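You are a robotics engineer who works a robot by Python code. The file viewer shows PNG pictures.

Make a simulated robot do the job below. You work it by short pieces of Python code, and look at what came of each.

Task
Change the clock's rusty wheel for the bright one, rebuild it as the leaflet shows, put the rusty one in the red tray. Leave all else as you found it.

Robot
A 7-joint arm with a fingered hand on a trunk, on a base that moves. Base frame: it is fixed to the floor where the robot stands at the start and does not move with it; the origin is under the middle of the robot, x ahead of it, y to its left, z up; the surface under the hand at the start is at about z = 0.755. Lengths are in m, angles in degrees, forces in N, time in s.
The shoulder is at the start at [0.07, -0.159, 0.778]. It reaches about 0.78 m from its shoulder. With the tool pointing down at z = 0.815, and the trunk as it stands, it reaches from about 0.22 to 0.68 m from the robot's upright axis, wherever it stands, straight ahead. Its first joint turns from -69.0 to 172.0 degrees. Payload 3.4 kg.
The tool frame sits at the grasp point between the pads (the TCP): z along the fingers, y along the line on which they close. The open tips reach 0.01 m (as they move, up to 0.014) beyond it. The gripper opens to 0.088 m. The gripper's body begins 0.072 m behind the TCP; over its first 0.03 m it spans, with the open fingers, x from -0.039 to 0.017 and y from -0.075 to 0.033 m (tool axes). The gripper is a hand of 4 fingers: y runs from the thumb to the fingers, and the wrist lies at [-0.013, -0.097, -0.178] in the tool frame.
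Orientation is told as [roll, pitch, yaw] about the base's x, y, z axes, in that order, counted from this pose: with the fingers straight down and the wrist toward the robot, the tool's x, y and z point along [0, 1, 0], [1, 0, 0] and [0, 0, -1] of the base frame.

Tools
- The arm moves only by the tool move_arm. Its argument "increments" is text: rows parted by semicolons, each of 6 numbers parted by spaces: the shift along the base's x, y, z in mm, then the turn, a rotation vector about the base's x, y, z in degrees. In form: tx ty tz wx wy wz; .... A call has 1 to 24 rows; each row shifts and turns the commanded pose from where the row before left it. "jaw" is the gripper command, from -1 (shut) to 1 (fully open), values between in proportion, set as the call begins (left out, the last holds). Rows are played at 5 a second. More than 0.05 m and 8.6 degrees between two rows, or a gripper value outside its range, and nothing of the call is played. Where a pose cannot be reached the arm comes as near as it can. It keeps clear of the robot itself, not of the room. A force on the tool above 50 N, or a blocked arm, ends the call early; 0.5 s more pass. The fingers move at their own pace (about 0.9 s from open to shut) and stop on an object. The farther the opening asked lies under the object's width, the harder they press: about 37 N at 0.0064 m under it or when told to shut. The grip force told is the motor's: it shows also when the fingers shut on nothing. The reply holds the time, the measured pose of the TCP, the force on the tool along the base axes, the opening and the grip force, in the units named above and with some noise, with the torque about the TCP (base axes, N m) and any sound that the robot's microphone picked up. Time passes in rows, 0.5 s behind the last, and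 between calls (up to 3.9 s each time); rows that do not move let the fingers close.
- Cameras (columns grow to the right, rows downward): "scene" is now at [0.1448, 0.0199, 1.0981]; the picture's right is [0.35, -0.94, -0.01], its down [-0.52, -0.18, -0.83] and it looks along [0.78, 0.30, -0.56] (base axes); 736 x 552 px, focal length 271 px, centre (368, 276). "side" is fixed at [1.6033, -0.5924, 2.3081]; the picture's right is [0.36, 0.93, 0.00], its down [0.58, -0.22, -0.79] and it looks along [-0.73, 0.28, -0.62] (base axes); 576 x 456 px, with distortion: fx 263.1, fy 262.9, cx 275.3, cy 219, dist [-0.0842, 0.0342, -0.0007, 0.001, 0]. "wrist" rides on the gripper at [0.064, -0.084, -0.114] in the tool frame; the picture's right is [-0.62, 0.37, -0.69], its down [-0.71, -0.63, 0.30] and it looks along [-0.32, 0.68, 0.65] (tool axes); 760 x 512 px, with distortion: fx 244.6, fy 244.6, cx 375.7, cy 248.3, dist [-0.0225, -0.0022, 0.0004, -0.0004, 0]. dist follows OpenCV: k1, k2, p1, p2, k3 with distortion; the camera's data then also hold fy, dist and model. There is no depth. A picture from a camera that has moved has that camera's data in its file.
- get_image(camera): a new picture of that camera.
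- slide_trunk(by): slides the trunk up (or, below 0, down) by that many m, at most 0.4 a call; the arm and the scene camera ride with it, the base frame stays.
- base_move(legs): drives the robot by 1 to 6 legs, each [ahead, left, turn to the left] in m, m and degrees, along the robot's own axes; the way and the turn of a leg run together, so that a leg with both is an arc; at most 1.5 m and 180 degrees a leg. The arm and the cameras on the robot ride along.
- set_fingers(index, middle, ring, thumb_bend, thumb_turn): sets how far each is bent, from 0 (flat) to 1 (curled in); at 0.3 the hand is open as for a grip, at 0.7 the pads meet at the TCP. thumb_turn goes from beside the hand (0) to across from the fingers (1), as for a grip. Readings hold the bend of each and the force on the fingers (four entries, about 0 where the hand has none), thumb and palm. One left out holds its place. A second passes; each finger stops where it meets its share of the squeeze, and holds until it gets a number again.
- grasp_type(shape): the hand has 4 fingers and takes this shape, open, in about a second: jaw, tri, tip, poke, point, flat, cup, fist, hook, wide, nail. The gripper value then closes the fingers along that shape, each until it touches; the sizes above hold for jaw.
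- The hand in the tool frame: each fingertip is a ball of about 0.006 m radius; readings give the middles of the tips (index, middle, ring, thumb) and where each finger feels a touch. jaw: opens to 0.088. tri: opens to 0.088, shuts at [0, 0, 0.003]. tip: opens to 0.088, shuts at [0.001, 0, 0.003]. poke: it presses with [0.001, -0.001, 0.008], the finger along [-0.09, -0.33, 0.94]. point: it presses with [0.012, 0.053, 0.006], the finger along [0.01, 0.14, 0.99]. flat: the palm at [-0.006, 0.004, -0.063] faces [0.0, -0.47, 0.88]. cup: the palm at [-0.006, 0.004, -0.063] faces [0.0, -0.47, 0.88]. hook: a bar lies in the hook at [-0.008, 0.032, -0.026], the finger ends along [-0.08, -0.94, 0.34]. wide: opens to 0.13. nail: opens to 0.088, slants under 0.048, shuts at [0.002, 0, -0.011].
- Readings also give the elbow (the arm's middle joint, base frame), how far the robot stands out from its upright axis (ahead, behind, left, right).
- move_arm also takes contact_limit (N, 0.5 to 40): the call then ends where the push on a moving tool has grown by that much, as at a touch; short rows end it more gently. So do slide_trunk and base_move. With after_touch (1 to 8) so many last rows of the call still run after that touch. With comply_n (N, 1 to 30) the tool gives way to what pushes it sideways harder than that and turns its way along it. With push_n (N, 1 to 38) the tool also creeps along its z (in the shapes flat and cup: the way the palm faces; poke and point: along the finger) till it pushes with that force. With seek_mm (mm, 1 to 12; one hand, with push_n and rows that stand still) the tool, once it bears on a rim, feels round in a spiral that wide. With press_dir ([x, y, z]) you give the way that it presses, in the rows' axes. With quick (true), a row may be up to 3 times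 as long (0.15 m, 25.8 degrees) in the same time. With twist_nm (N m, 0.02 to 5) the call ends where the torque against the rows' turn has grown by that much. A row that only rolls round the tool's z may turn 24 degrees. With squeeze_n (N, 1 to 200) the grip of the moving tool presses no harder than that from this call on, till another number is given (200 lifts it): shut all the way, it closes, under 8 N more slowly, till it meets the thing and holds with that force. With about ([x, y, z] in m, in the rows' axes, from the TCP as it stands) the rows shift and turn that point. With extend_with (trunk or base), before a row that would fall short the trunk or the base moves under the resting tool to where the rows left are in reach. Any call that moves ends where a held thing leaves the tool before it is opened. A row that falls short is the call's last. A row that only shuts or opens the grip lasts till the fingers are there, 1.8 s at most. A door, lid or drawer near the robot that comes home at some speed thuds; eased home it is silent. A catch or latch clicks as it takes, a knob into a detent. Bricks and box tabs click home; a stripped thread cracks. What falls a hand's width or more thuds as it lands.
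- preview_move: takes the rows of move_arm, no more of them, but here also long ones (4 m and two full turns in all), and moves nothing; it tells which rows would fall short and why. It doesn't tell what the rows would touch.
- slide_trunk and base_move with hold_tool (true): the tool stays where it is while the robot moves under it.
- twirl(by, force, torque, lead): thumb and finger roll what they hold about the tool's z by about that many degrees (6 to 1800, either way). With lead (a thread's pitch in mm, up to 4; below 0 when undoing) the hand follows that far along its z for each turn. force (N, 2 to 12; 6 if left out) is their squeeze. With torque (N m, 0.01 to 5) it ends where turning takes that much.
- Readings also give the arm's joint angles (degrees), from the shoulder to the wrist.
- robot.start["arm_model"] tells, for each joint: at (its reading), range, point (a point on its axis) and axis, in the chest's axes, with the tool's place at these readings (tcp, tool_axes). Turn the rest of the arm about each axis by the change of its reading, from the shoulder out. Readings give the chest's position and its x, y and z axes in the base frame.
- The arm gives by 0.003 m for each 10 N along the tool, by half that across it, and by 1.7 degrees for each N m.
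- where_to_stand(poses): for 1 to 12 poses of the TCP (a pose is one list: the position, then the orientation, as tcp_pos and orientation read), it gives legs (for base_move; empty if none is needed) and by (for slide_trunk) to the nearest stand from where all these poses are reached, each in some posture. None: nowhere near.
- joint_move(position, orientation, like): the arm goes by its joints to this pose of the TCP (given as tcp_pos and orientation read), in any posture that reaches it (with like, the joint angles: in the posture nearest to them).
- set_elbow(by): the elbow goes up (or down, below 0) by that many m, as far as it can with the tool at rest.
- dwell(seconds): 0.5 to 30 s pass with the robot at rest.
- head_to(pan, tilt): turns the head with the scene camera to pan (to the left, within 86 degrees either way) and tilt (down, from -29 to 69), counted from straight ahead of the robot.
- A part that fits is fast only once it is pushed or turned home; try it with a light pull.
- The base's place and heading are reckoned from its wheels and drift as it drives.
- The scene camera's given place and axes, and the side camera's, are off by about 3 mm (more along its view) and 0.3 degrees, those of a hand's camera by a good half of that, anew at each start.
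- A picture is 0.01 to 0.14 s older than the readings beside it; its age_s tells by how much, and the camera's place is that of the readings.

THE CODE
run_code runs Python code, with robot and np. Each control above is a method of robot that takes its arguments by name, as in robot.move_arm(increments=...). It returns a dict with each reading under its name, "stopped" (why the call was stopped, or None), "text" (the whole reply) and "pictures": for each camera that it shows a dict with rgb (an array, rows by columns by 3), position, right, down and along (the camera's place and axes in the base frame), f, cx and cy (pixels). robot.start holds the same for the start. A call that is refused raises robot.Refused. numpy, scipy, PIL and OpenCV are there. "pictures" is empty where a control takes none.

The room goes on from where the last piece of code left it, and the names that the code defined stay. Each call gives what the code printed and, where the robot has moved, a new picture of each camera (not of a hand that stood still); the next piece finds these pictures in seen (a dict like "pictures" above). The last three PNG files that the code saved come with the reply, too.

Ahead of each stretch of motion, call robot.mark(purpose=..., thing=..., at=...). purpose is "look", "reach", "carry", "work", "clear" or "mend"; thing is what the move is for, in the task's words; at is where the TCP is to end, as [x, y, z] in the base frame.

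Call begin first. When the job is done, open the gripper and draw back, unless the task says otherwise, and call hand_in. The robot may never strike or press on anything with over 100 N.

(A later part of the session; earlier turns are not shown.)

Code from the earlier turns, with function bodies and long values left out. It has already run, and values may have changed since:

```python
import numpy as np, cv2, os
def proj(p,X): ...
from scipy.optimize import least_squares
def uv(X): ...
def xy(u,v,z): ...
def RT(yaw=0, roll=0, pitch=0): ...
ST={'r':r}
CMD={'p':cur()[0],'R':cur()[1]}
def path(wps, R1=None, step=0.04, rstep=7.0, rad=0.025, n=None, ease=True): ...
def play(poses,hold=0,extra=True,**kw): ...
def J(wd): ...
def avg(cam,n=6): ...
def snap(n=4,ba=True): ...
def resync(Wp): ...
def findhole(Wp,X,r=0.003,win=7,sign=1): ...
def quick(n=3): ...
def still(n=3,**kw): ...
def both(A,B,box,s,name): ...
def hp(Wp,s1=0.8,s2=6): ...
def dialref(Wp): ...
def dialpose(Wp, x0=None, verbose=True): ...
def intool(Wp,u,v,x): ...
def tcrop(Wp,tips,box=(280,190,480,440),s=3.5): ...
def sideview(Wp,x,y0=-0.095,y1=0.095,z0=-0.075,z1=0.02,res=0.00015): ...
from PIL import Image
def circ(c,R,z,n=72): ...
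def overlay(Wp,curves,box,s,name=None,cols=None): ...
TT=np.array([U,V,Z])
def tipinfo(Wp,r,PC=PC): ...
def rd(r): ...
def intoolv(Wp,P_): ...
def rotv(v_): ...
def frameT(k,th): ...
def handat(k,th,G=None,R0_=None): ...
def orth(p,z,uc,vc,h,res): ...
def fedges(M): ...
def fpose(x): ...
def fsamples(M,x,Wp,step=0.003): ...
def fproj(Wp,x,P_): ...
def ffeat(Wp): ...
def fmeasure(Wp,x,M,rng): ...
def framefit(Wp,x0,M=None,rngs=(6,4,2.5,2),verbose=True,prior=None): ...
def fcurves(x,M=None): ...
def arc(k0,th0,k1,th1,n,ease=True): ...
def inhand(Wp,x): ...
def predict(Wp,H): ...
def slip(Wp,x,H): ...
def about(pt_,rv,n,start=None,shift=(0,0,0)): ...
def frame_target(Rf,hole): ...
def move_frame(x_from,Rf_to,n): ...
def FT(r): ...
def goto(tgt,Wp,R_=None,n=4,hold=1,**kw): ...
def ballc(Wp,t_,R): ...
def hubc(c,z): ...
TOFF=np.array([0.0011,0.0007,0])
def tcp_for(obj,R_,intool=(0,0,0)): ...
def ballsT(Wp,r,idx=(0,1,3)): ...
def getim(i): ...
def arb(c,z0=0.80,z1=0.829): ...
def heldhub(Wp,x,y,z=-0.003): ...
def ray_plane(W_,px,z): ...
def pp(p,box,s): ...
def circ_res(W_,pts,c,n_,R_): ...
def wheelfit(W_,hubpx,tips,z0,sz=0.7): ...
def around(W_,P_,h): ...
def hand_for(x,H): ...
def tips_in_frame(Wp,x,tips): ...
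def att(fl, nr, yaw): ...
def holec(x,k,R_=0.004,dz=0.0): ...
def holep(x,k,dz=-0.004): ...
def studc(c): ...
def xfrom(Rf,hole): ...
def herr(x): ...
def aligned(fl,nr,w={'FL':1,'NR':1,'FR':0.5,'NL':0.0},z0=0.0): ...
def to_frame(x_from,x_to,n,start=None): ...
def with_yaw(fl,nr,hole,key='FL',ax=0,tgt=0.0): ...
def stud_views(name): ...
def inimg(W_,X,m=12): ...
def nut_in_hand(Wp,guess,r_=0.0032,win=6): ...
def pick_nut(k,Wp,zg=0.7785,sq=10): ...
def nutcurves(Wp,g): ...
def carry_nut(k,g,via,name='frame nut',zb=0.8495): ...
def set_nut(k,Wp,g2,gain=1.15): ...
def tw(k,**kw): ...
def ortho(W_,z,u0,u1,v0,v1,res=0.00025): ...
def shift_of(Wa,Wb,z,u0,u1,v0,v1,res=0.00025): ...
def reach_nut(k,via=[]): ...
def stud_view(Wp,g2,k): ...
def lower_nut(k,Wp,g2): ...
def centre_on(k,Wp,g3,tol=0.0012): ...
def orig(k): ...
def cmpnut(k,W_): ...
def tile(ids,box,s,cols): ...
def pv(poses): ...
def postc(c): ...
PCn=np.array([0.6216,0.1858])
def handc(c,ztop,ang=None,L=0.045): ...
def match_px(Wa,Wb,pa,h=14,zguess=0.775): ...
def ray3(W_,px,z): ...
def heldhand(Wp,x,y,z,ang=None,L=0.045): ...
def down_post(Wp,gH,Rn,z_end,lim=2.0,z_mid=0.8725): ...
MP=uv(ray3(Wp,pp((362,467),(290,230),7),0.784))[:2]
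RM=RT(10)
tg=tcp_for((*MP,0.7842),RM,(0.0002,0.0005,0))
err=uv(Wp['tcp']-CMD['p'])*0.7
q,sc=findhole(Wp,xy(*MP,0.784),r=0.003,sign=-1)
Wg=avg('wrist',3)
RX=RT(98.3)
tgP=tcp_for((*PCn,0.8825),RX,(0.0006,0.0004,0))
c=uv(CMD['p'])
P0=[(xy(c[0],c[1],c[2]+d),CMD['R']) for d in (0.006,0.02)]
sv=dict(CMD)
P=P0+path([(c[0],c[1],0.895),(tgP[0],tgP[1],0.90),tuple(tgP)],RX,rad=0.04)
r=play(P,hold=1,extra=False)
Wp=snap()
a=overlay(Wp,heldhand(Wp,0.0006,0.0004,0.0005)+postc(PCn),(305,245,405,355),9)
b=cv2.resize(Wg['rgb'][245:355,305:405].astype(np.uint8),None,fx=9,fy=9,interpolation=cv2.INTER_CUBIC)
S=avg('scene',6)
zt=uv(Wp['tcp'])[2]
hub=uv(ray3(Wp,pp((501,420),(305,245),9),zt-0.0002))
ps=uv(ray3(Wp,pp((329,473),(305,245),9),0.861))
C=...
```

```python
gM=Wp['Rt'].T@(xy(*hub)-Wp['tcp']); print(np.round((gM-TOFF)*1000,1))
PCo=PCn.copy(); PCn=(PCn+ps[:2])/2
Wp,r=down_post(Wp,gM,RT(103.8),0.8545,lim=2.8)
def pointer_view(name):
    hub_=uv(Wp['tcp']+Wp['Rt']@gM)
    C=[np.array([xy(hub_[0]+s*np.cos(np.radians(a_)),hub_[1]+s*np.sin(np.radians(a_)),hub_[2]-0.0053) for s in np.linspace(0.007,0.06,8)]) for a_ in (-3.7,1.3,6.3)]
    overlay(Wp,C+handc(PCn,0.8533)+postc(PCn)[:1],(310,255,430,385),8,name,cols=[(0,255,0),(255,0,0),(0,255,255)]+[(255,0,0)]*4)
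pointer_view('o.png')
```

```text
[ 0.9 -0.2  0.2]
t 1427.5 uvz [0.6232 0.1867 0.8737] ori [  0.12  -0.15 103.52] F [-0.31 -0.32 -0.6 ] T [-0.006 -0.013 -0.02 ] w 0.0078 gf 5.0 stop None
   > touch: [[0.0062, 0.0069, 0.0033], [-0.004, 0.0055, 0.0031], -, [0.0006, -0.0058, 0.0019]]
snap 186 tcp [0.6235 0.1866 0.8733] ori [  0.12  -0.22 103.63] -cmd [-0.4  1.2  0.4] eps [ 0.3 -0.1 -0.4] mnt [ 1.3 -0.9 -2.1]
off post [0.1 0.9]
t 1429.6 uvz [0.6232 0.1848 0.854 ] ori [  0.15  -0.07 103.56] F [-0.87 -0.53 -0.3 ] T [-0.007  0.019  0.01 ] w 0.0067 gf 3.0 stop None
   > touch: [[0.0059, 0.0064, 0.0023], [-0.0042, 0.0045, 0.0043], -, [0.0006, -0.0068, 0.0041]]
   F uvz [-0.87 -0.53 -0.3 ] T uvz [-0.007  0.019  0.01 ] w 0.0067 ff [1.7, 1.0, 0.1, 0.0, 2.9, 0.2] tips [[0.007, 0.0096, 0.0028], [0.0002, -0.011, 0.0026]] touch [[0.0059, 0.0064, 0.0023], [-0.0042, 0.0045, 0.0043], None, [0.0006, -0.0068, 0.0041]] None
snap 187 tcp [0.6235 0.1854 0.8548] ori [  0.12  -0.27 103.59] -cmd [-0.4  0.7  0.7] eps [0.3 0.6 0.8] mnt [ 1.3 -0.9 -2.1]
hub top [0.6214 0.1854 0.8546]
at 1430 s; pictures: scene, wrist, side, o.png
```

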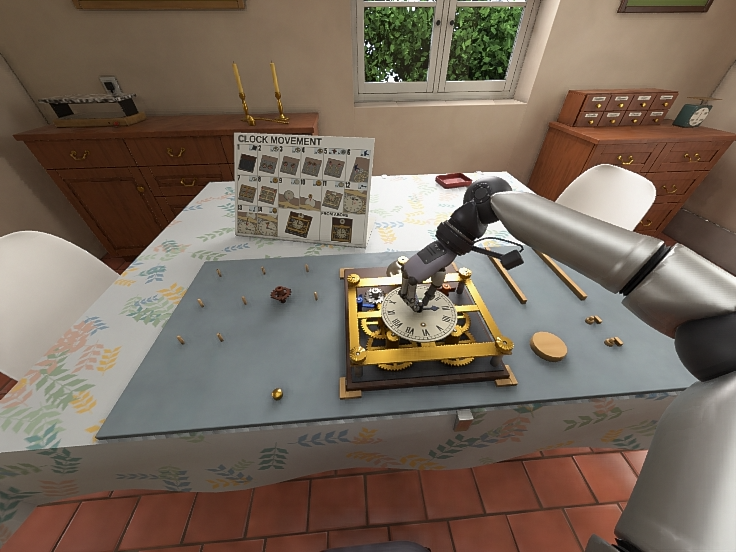

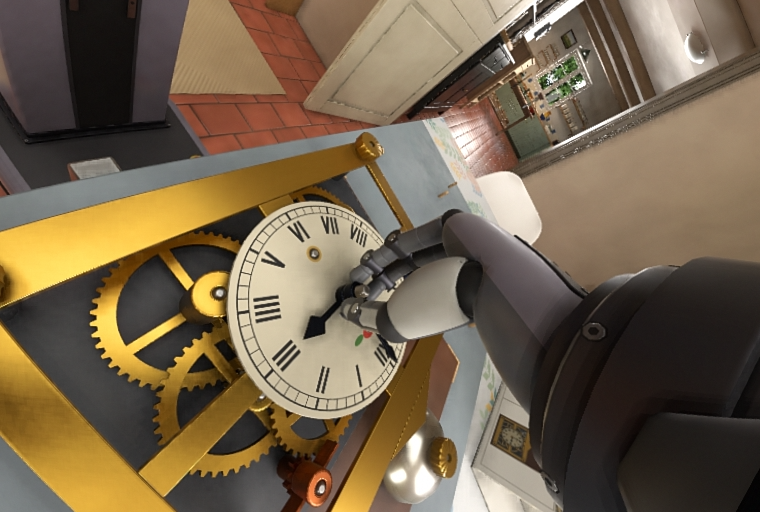

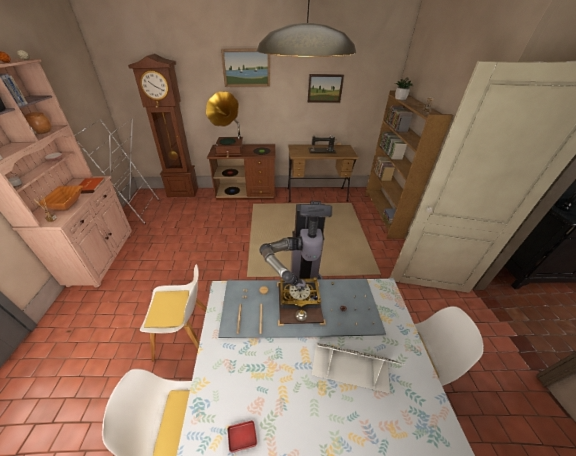

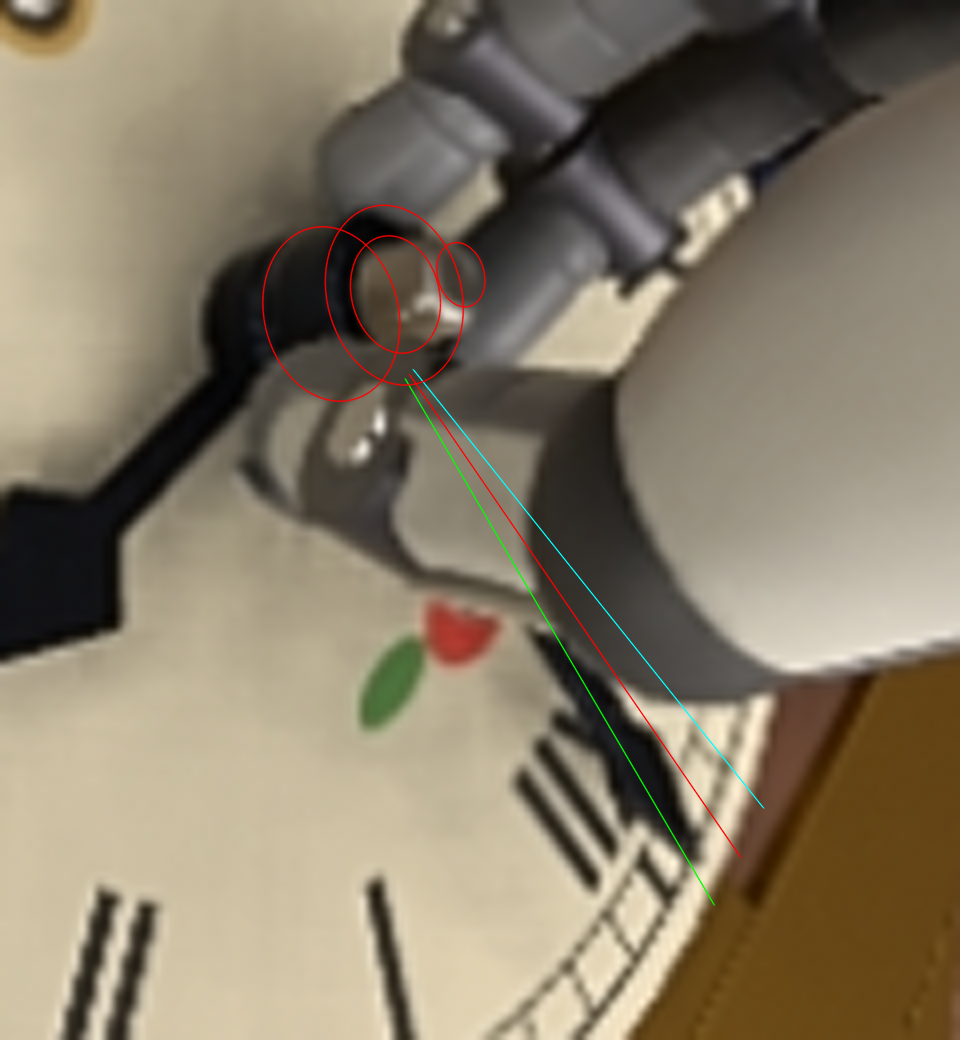

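```python
c=uv(CMD['p'])
robot.mark(purpose='clear',thing='minute hand',at=xy(c[0],c[1],0.89).tolist())
r=play([(xy(c[0],c[1],c[2]-0.0005),CMD['R'])]*2,jaw=J(0.028),extra=False)
P0=[(xy(c[0],c[1],c[2]+d),CMD['R']) for d in (0.005,0.015)]
sv=dict(CMD); CMD['p']=P0[-1][0]
P=P0+path([(c[0],c[1],0.895),(c[0]-0.025,c[1]+0.05,0.90)],RT(65),rad=0.02); CMD.update(sv)
r=play(P,extra=False)
Wp=snap()
def dial_view(name):
    C=[]
    for a_,L,z in ((1.3,0.06,0.848),(-88.7,0.04,0.840)):
        C.append(np.array([xy(PCn[0]+s*np.cos(np.radians(a_)),PCn[1]+s*np.sin(np.radians(a_)),z) for s in np.linspace(0.007,L,8)]))
    S=avg('scene',6)
    a=overlay(Wp,C+handc(PCn,0.8533),around(Wp,(PCn[0]+0.02,PCn[1]-0.01,0.845),90),5); b=overlay(S,[],(375,265,465,355),10)
    Image.fromarray(np.hstack([a,b])).save(name)
dial_view('o.png')
```

```text
t 1431.1 uvz [0.6237 0.1849 0.8537] ori [  0.16  -0.07 103.55] F [-1.14 -0.09 -0.1 ] T [ 0.035 -0.009 -0.01 ] w 0.0276 gf 0.0 stop None
t 1433.7 uvz [0.597  0.2346 0.9004] ori [ 0.12 -0.4  64.96] F [-0.86  0.33 -0.1 ] T [-0.014  0.038 -0.03 ] w 0.0276 gf 0.1 stop None
snap 188 tcp [0.598  0.2347 0.9012] ori [ 0.06 -0.19 65.05] -cmd [-0.9 -0.   1.2] eps [1.  0.1 0.8] mnt [ 1.2 -0.9 -2.1]
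at 1434 s; pictures: scene, wrist, side, o.png
```

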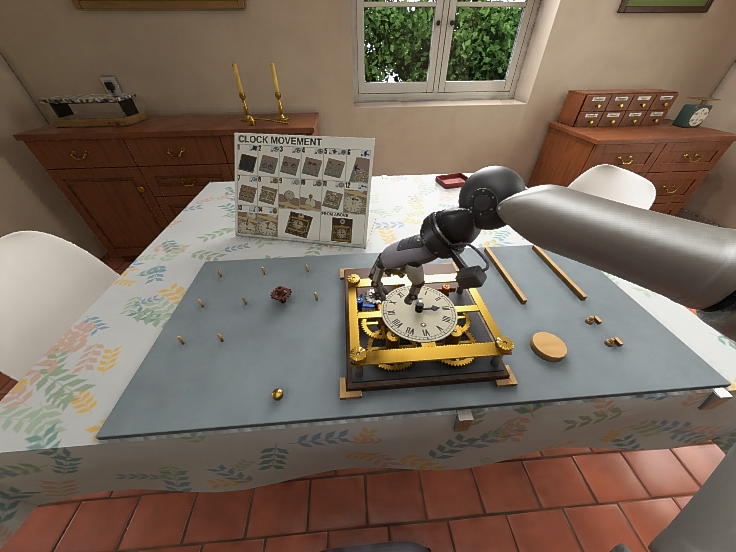

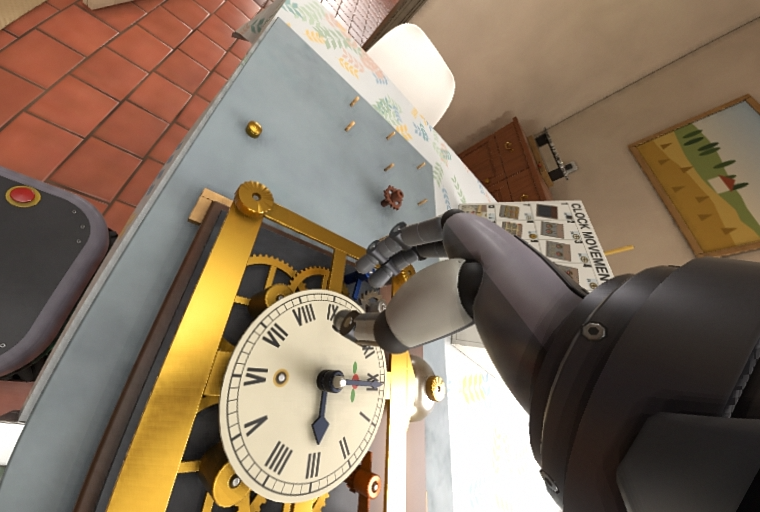

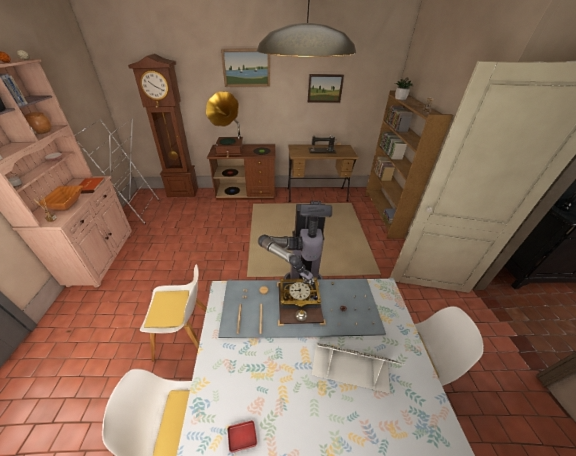

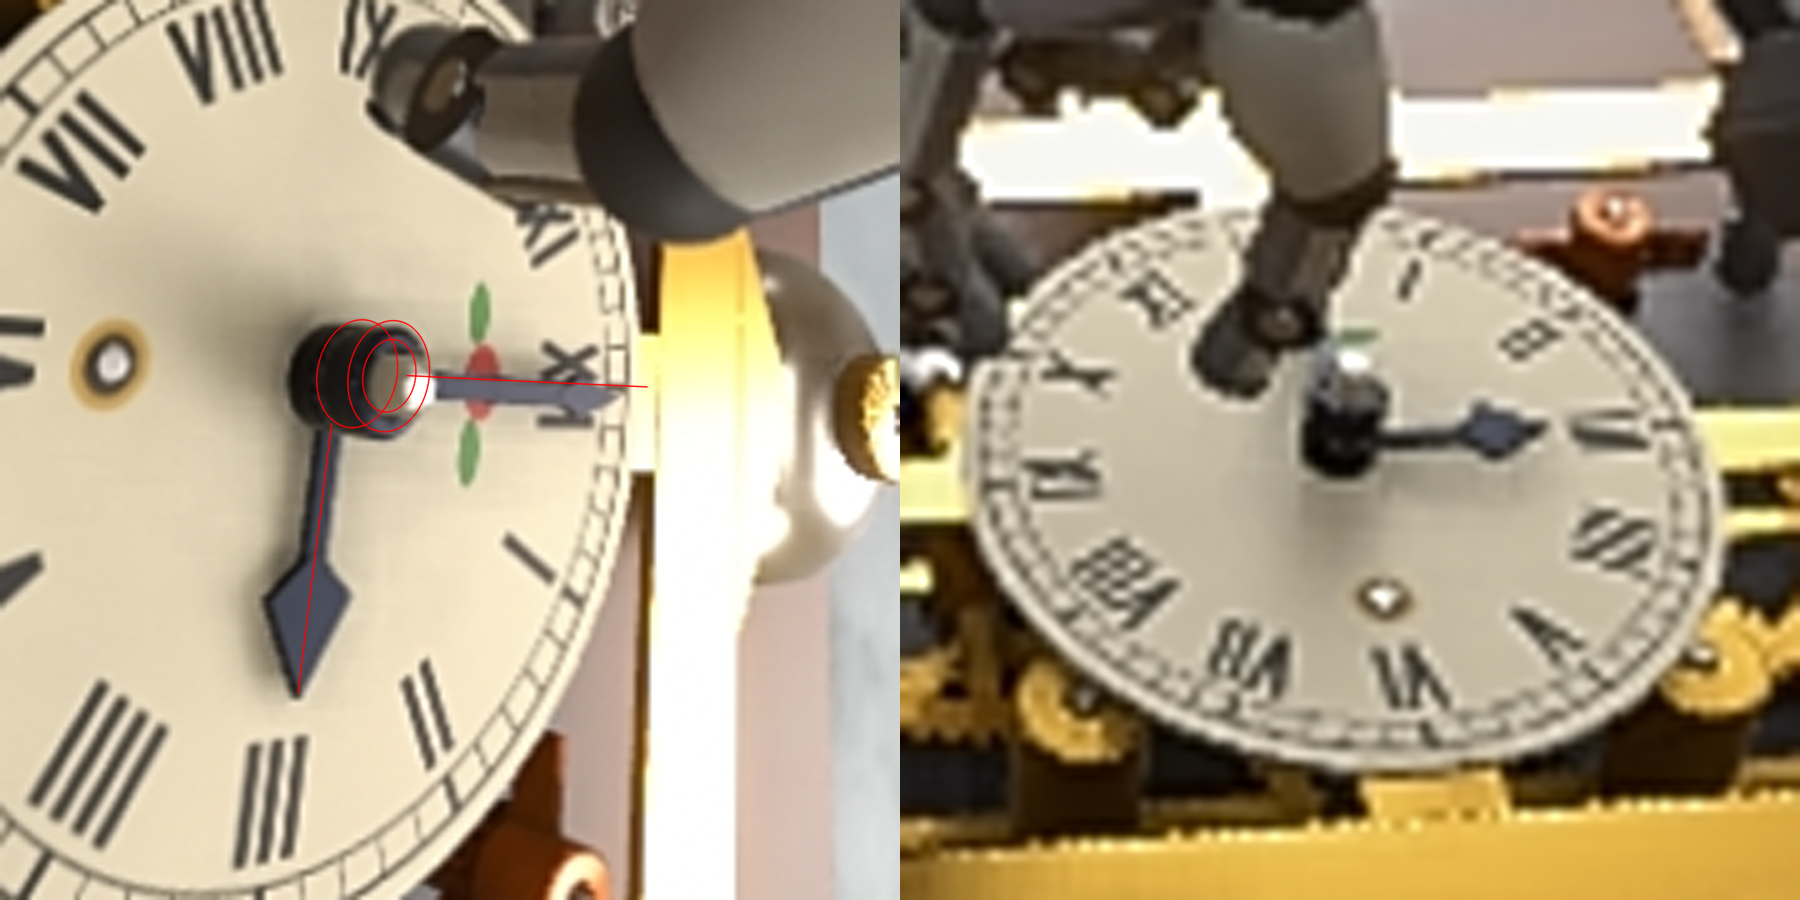

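```python
CP=np.array([0.5155,0.4397])
def capc(c,z0): return [circ(c,0.008,z0),circ(c,0.008,z0+0.008),circ(c,0.002,z0+0.0105)]
t=[]
for i in (111,132,138,141,144,145,146,150):
    W_=getim(i); t.append(overlay(W_,capc(CP,0.7675),around(W_,(*CP,0.772),24),10))
Image.fromarray(np.vstack([np.hstack(t[:4]),np.hstack(t[4:])])).save('a.png')
Image.fromarray(tile([44,45,47,49,50,51,52,53],(320,255,410,335),5,4)).save('b.png')
```

```text
at 1434 s; pictures: a.png, b.png
```

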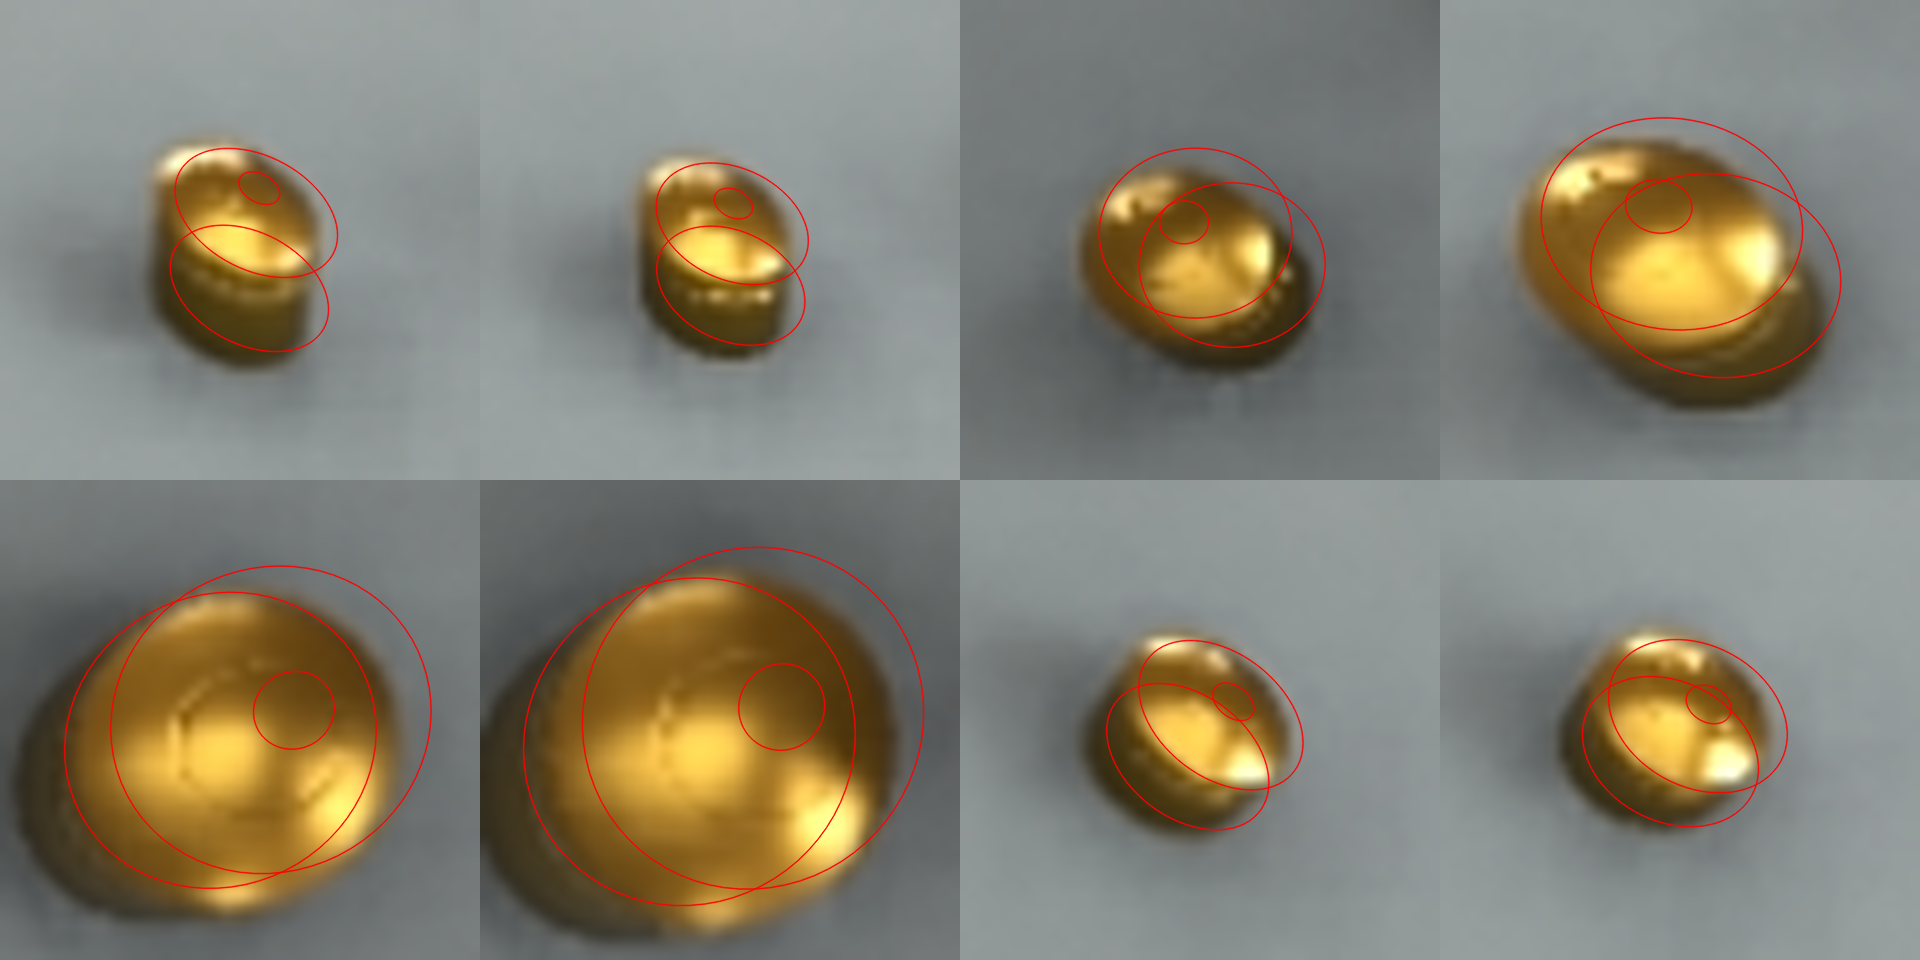

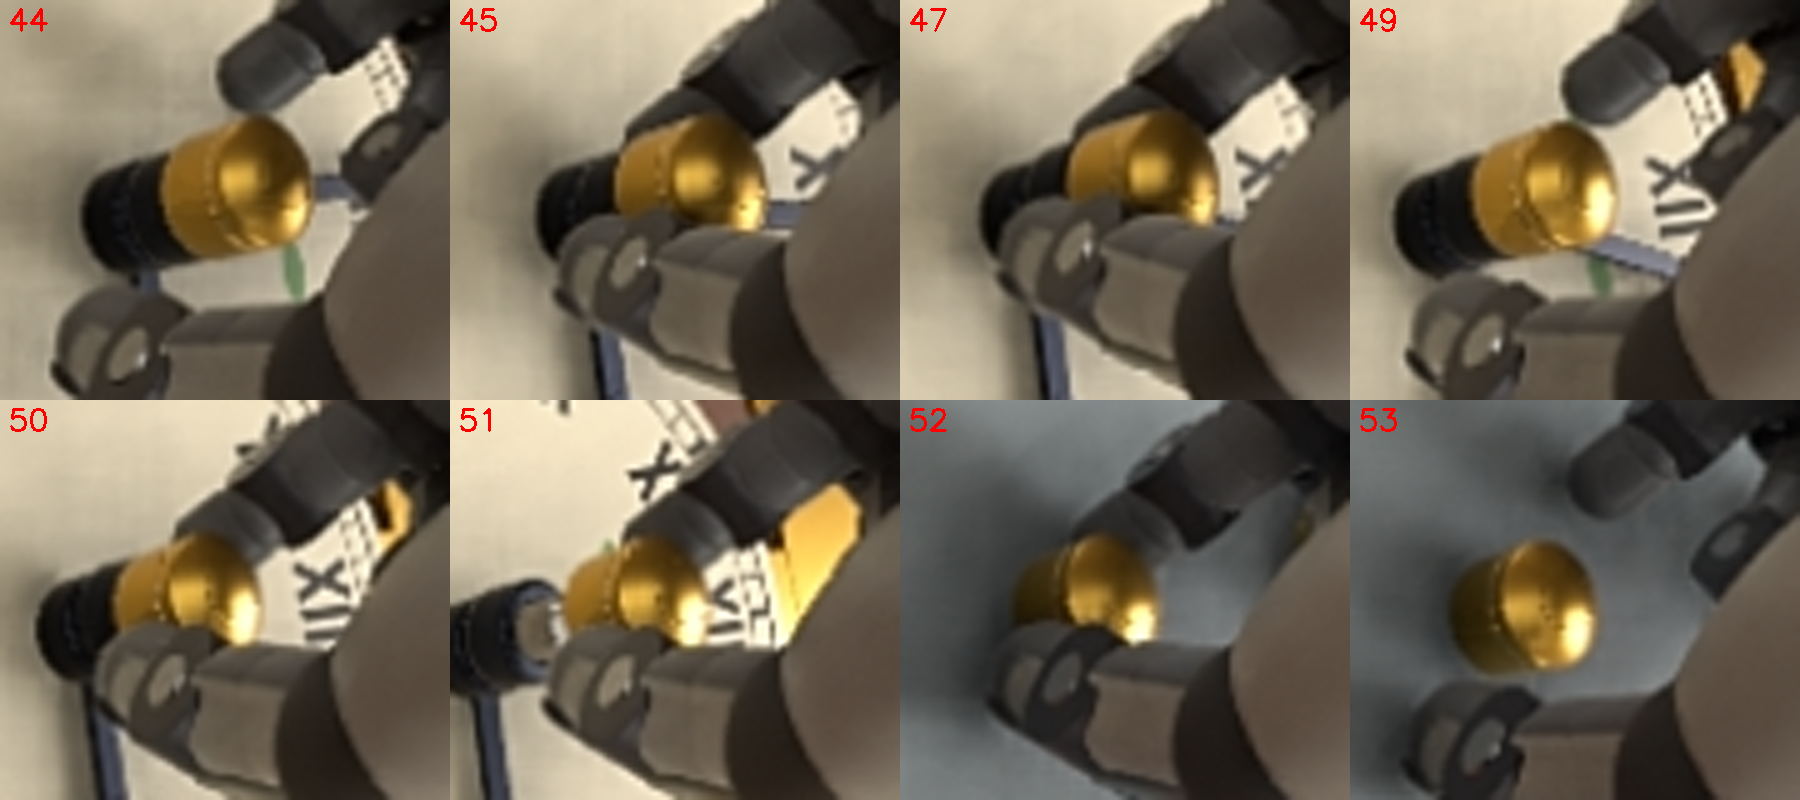

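```python
from scipy.spatial import ConvexHull
from scipy import ndimage as ndi
def cap_pts(c,z0,R_=0.008,h=0.010,hd=0.002,Rm=None):
    a=np.linspace(0,2*np.pi,48,endpoint=False); P=[]
    for rr,zz in ((R_,0),(R_,h-0.0006),(R_-0.0006,h),(R_*0.8,h+hd*0.36),(R_*0.6,h+hd*0.64),(R_*0.3,h+hd*0.91)):
        P.append(np.c_[rr*np.cos(a),rr*np.sin(a),np.full(48,zz)])
    P=np.vstack(P)
    if Rm is not None: P=P@Rm.T
    return (P+np.array([c[0],c[1],z0]))@TT
def hull_res(W_,X,pts):
    q=np.array(proj(W_,X)).reshape(-1,2); E=ConvexHull(q).equations
    return (pts@E[:,:2].T+E[:,2]).max(1)
def gold_edge(W_,c,z0):
    q=np.array(proj(W_,cap_pts(c,z0))).reshape(-1,2); x0,y0=(q.min(0)-9).astype(int); x1,y1=(q.max(0)+9).astype(int)
    im=cv2.resize(W_['rgb'][y0:y1,x0:x1].astype(np.float32),None,fx=6,fy=6,interpolation=cv2.INTER_CUBIC)
    g=(im[...,0]-im[...,2])/(im[...,0]+im[...,2]+25)
    m=ndi.binary_fill_holes(g>0.10); lab,n=ndi.label(m); m=lab==lab[m.shape[0]//2,m.shape[1]//2]
    cn=max(cv2.findContours(m.astype(np.uint8),cv2.RETR_EXTERNAL,cv2.CHAIN_APPROX_NONE)[0],key=len)[:,0,:].astype(float)
    return ((cn+0.5)/6-0.5+[x0,y0])[::max(1,len(cn)//50)]
ids=(111,132,138,141,144,145,146,150,53); ed={i:gold_edge(getim(i),CP+[-0.002,-0.0005],0.7675) for i in ids}
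def res(y): return np.concatenate([hull_res(getim(i),cap_pts(y[:2]/1e3,y[2]/1e3,y[3]/1e3,y[4]/1e3,y[5]/1e3),ed[i])-y[6] for i in ids])
def jac(f,y,h=0.05): return np.array([(f(y+d)-f(y-d))/(2*h) for d in np.eye(len(y))*h]).T
o=least_squares(res,[513.5,439.2,767.5,8,10,2,0.3],jac=lambda y:jac(res,y),loss='soft_l1',f_scale=0.4); print(np.round(o.x,2),np.sqrt(np.mean(o.fun**2)))
CAP=o.x/1e3
def cap_outline(W_,X):
    q=np.array(proj(W_,X)).reshape(-1,2); v=ConvexHull(q).vertices; return X[np.r_[v,v[0]]]
Xc=cap_pts(CAP[:2],*CAP[2:6])
t=[overlay(getim(i),[cap_outline(getim(i),Xc)],around(getim(i),(*CAP[:2],0.772),24),10) for i in (111,141,144,53)]
t2=[]
for i in (43,44,49,54):
    W_=getim(i); Xs=cap_pts((0.6222,0.1845),0.8545,*CAP[3:6]); t2.append(overlay(W_,[cap_outline(W_,Xs)],around(W_,(0.6222,0.1845,0.857),24),10))
Image.fromarray(np.vstack([np.hstack(t),np.hstack(t2)])).save('a.png')
```

```text
[513.16 438.33 767.67   8.04  10.54   2.    -0.03] 0.4377004253795916
at 1434 s; pictures: a.png
```

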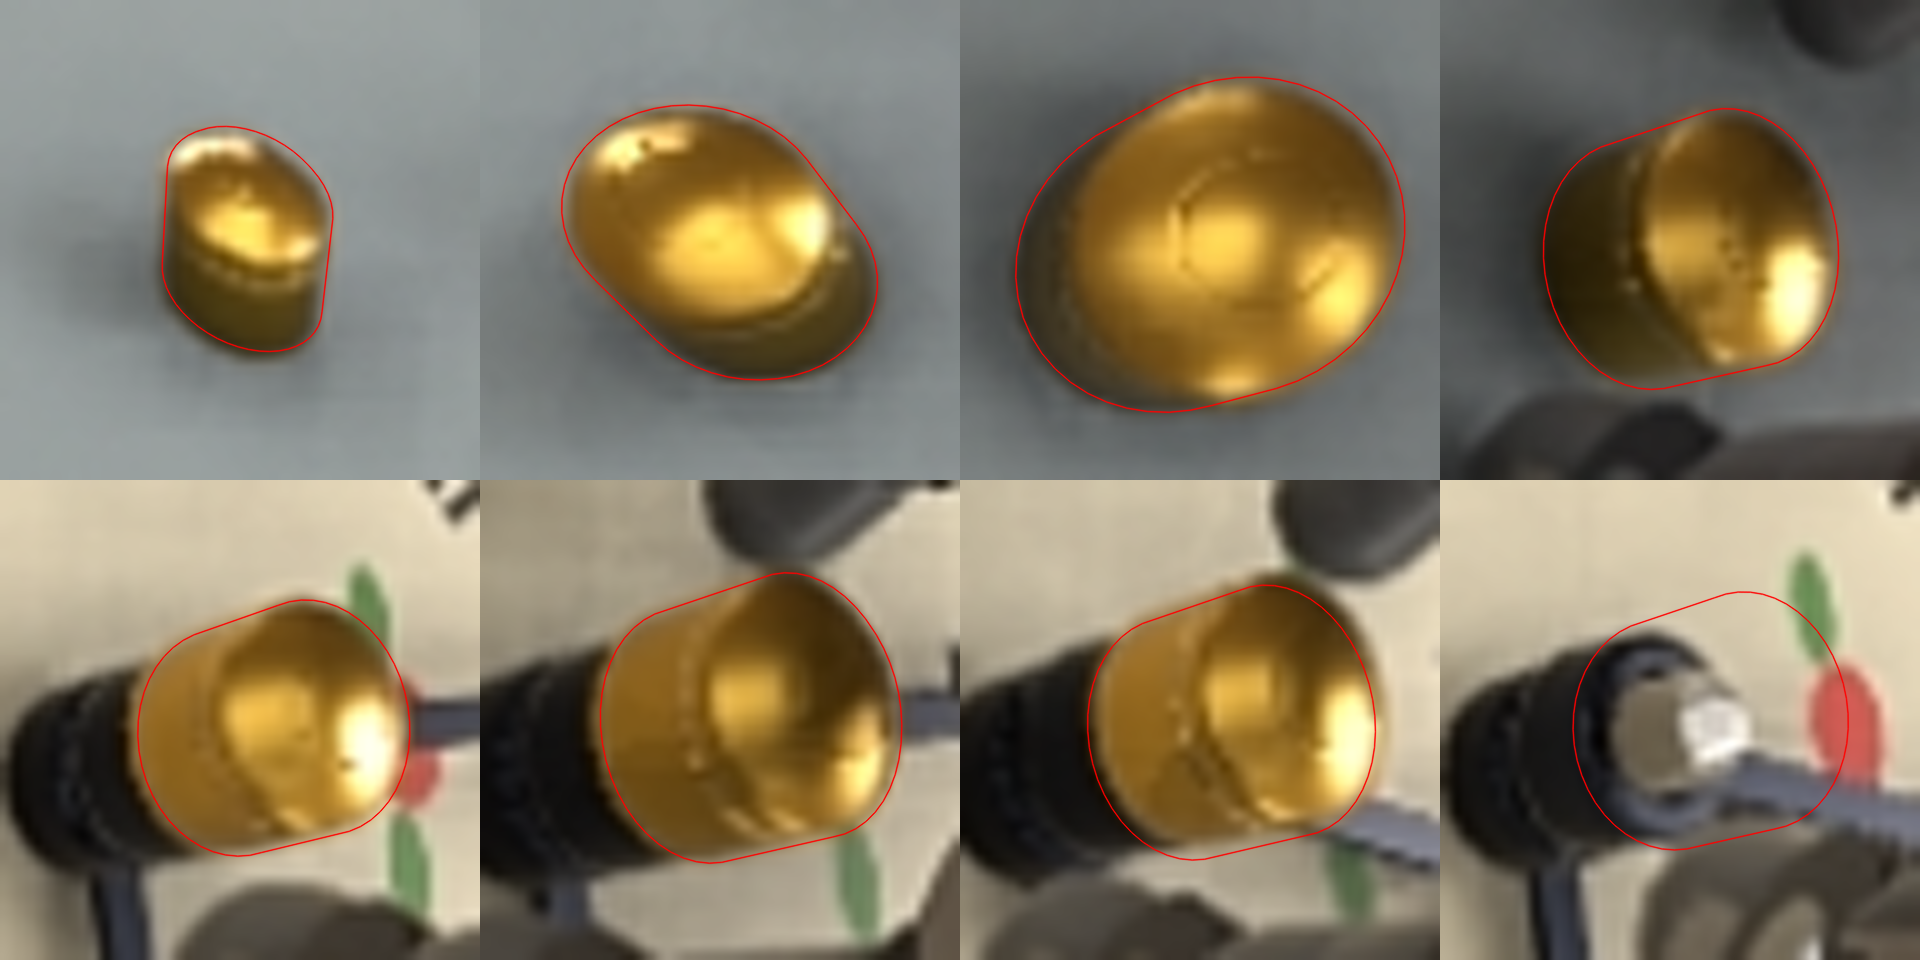

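```python
resync(Wp)
RC=RT(40); CP=CAP[:2].copy()
tg=tcp_for((*CP,0.7783),RC,(0.0002,0.0003,0))
robot.mark(purpose='reach',thing='cap',at=xy(*tg).tolist())
r=play(path([(tg[0],tg[1]-0.015,0.885),(tg[0],tg[1],0.82),(tg[0],tg[1],0.797)],RC,rad=0.04),hold=1,jaw=J(0.030),extra=False)
Wp=snap()
def capfit(W_,c,z0,fitz=False):
    e=gold_edge(W_,c,z0)
    f=lambda y: hull_res(W_,cap_pts(y[:2]/1e3,z0,*CAP[3:6]),e)
    o=least_squares(f,np.array(c)*1e3,jac=lambda y:jac(f,y),loss='cauchy',f_scale=0.3); print('cap at',np.round(o.x,1),np.round(np.median(np.abs(o.fun)),2)); return o.x/1e3
m=capfit(Wp,CP,0.7677); assert np.linalg.norm(m-CP)<0.003
CP=(m*2+CP)/3
tg=tcp_for((*CP,0.7783),RC,(0.0002,0.0003,0))
err=uv(Wp['tcp']-CMD['p'])*0.7
r=play(path([tuple(tg-err)],n=4),hold=1,contact_limit=2.5,extra=False); FT(r)
Wp=snap(); m=capfit(Wp,CP,0.7677); print(np.round((intoolv(Wp,(*m,0.7677))-TOFF)*1000,1))
overlay(Wp,[cap_outline(Wp,cap_pts(m,0.7677,*CAP[3:6]))],(320,255,410,335),10,'o.png')
```

```text
t 1437.0 uvz [0.5135 0.4375 0.7955] ori [-0.01  0.33 39.94] F [ 0.63 -1.16  0.8 ] T [ 0.029 -0.021 -0.02 ] w 0.0293 gf 0.0 stop None
snap 189 tcp [0.5134 0.4376 0.7965] ori [-0.04  0.38 39.99] -cmd [ 0.2  0.9 -0.5] eps [-0.1  0.1  1. ] mnt [ 1.2 -0.9 -2.1]
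cap at [512.9 438.5] 0.29
t 1438.6 uvz [0.5133 0.4359 0.7784] ori [ 0.    0.42 39.96] F [0.15 0.16 0.6 ] T [-0.038 -0.014  0.   ] w 0.0293 gf 0.1 stop None
   F uvz [0.15 0.16 0.6 ] T uvz [-0.038 -0.014  0.   ] w 0.0293 ff [0.0, 0.0, 0.1, 0.0, 0.0, 0.0] tips [[0.0083, 0.0208, 0.0031], [0.0002, -0.0208, 0.0027]] touch None None
snap 190 tcp [0.5144 0.4366 0.778 ] ori [-0.05  0.42 39.98] -cmd [ 1.5  0.5 -0.6] eps [ 1.1  0.7 -0.4] mnt [ 1.2 -0.9 -2.1]
cap at [512.9 438.8] 0.35
[ 1.5 -0.4 10.3]
at 1439 s; pictures: scene, wrist, side, o.png
```

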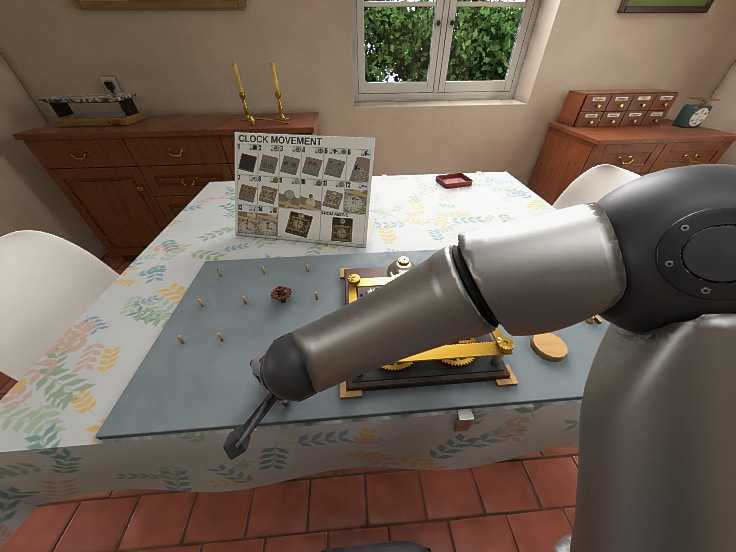

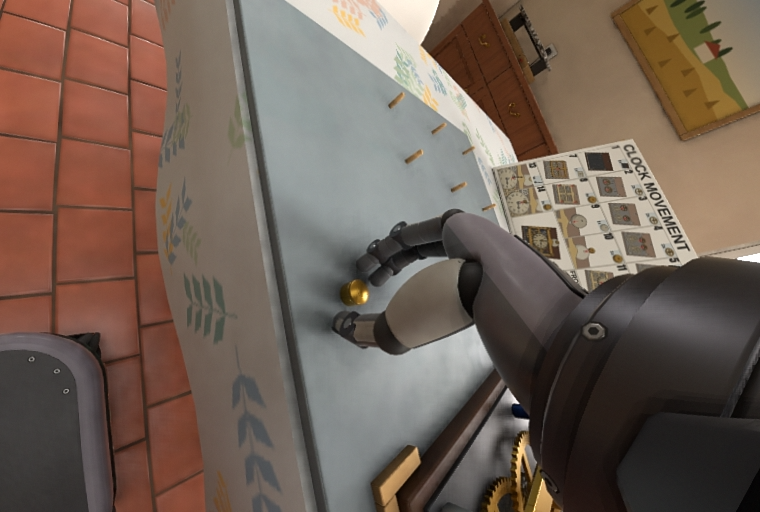

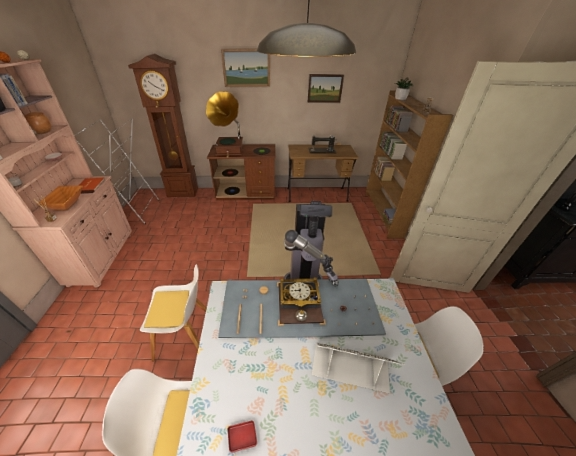

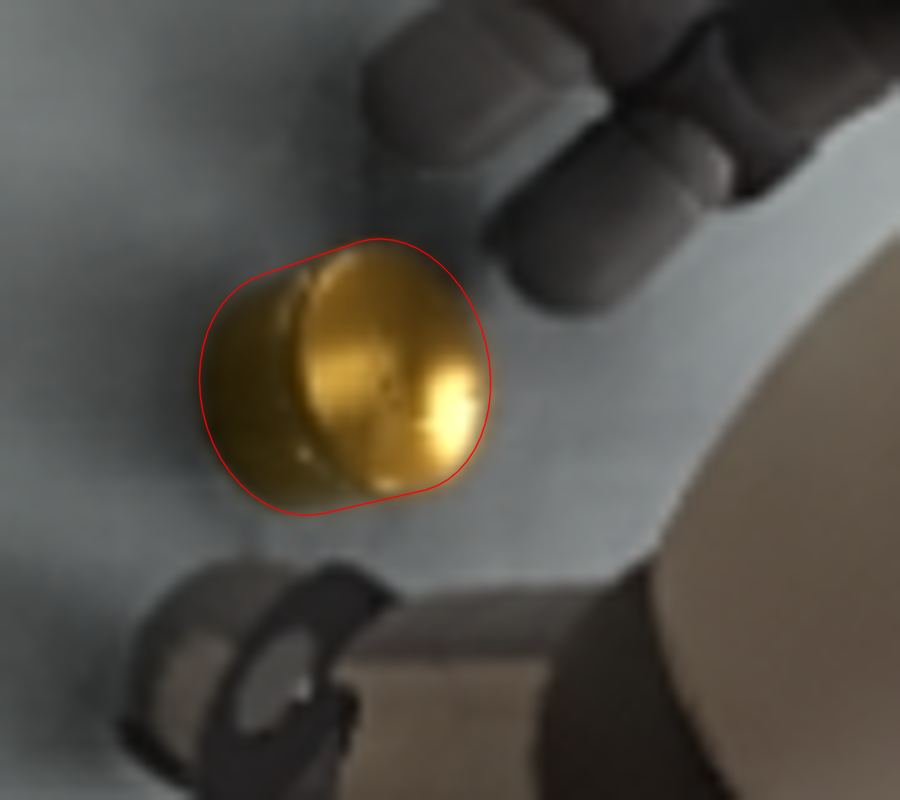

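```python
r=still(1,jaw=-1,squeeze_n=8,extra=False); FT(r)
Wg=snap()
assert 0.006<r['grip_width']<0.022
tgP=tcp_for((*PCn,0.8855),RC,(0.0004,0.0003,0))
robot.mark(purpose='carry',thing='cap',at=xy(tgP[0],tgP[1],0.8645).tolist())
c=uv(CMD['p'])
r=play(path([(c[0],c[1],0.895),(tgP[0],tgP[1],0.897),tuple(tgP)],RC,rad=0.04),hold=1,extra=False); FT(r)
Wp=snap()
def heldcap(W_,g):
    b=uv(W_['tcp']+W_['Rt']@(np.array(g)+TOFF)); return cap_outline(W_,cap_pts(b[:2],b[2],*CAP[3:6]))
zc=uv(Wg['tcp'])[2]-0.7677; print(zc)
a=overlay(Wg,[heldcap(Wg,(0.0004,0.0003,zc))],(315,260,390,330),12); b=overlay(Wp,[heldcap(Wp,(0.0004,0.0003,zc))]+postc(PCn)[:2],(315,260,390,330),12)
Image.fromarray(np.hstack([a,b])).save('o.png')
```

```text
t 1440.1 uvz [0.5131 0.4358 0.7785] ori [ 0.    0.4  39.96] F [ 0.59 -0.75  0.1 ] T [-0.026  0.012  0.01 ] w 0.0096 gf 8.2 stop None
   > mean force: [0.01, -0.09, 0.24]
   > touch: [[0.0071, 0.009, 0.0038], [-0.004, 0.0052, 0.0022], -, [0.0014, -0.0059, 0.0014]]
   F uvz [ 0.04 -0.08  0.24] T uvz [-0.026  0.012  0.01 ] w 0.0096 ff [4.3, 2.7, 0.1, 0.0, 6.0, 0.0] tips [[0.0088, 0.0129, 0.003], [0.0002, -0.0099, 0.0022]] touch [[0.0071, 0.009, 0.0038], [-0.004, 0.0052, 0.0022], None, [0.0014, -0.0059, 0.0014]] None
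snap 191 tcp [0.5138 0.4363 0.778 ] ori [-0.06  0.4  39.99] -cmd [ 0.9  0.2 -0.6] eps [ 0.7  0.5 -0.5] mnt [ 1.2 -0.9 -2.1]
t 1443.5 uvz [0.6226 0.1834 0.8839] ori [ 0.03  0.32 39.87] F [-0.29  0.21 -0.7 ] T [-0.025 -0.02  -0.02 ] w 0.009 gf 8.3 stop None
   > touch: [[0.0061, 0.0087, 0.0015], [-0.004, 0.0062, 0.0015], -, [0.0013, -0.004, 0.0005]]
   F uvz [-0.29  0.21 -0.7 ] T uvz [-0.025 -0.02  -0.02 ] w 0.009 ff [5.6, 3.1, 0.1, 0.0, 7.0, 0.1] tips [[0.0068, 0.0122, 0.0031], [0.0002, -0.0099, 0.0022]] touch [[0.0061, 0.0087, 0.0015], [-0.004, 0.0062, 0.0015], None, [0.0013, -0.004, 0.0005]] None
snap 192 tcp [0.6231 0.1841 0.8845] ori [-0.02  0.23 39.98] -cmd [ 1.5  0.2 -1. ] eps [0.5 0.7 0.6] mnt [ 1.3 -0.9 -2.1]
0.010323291397415724
at 1444 s; pictures: scene, wrist, side, o.png
```

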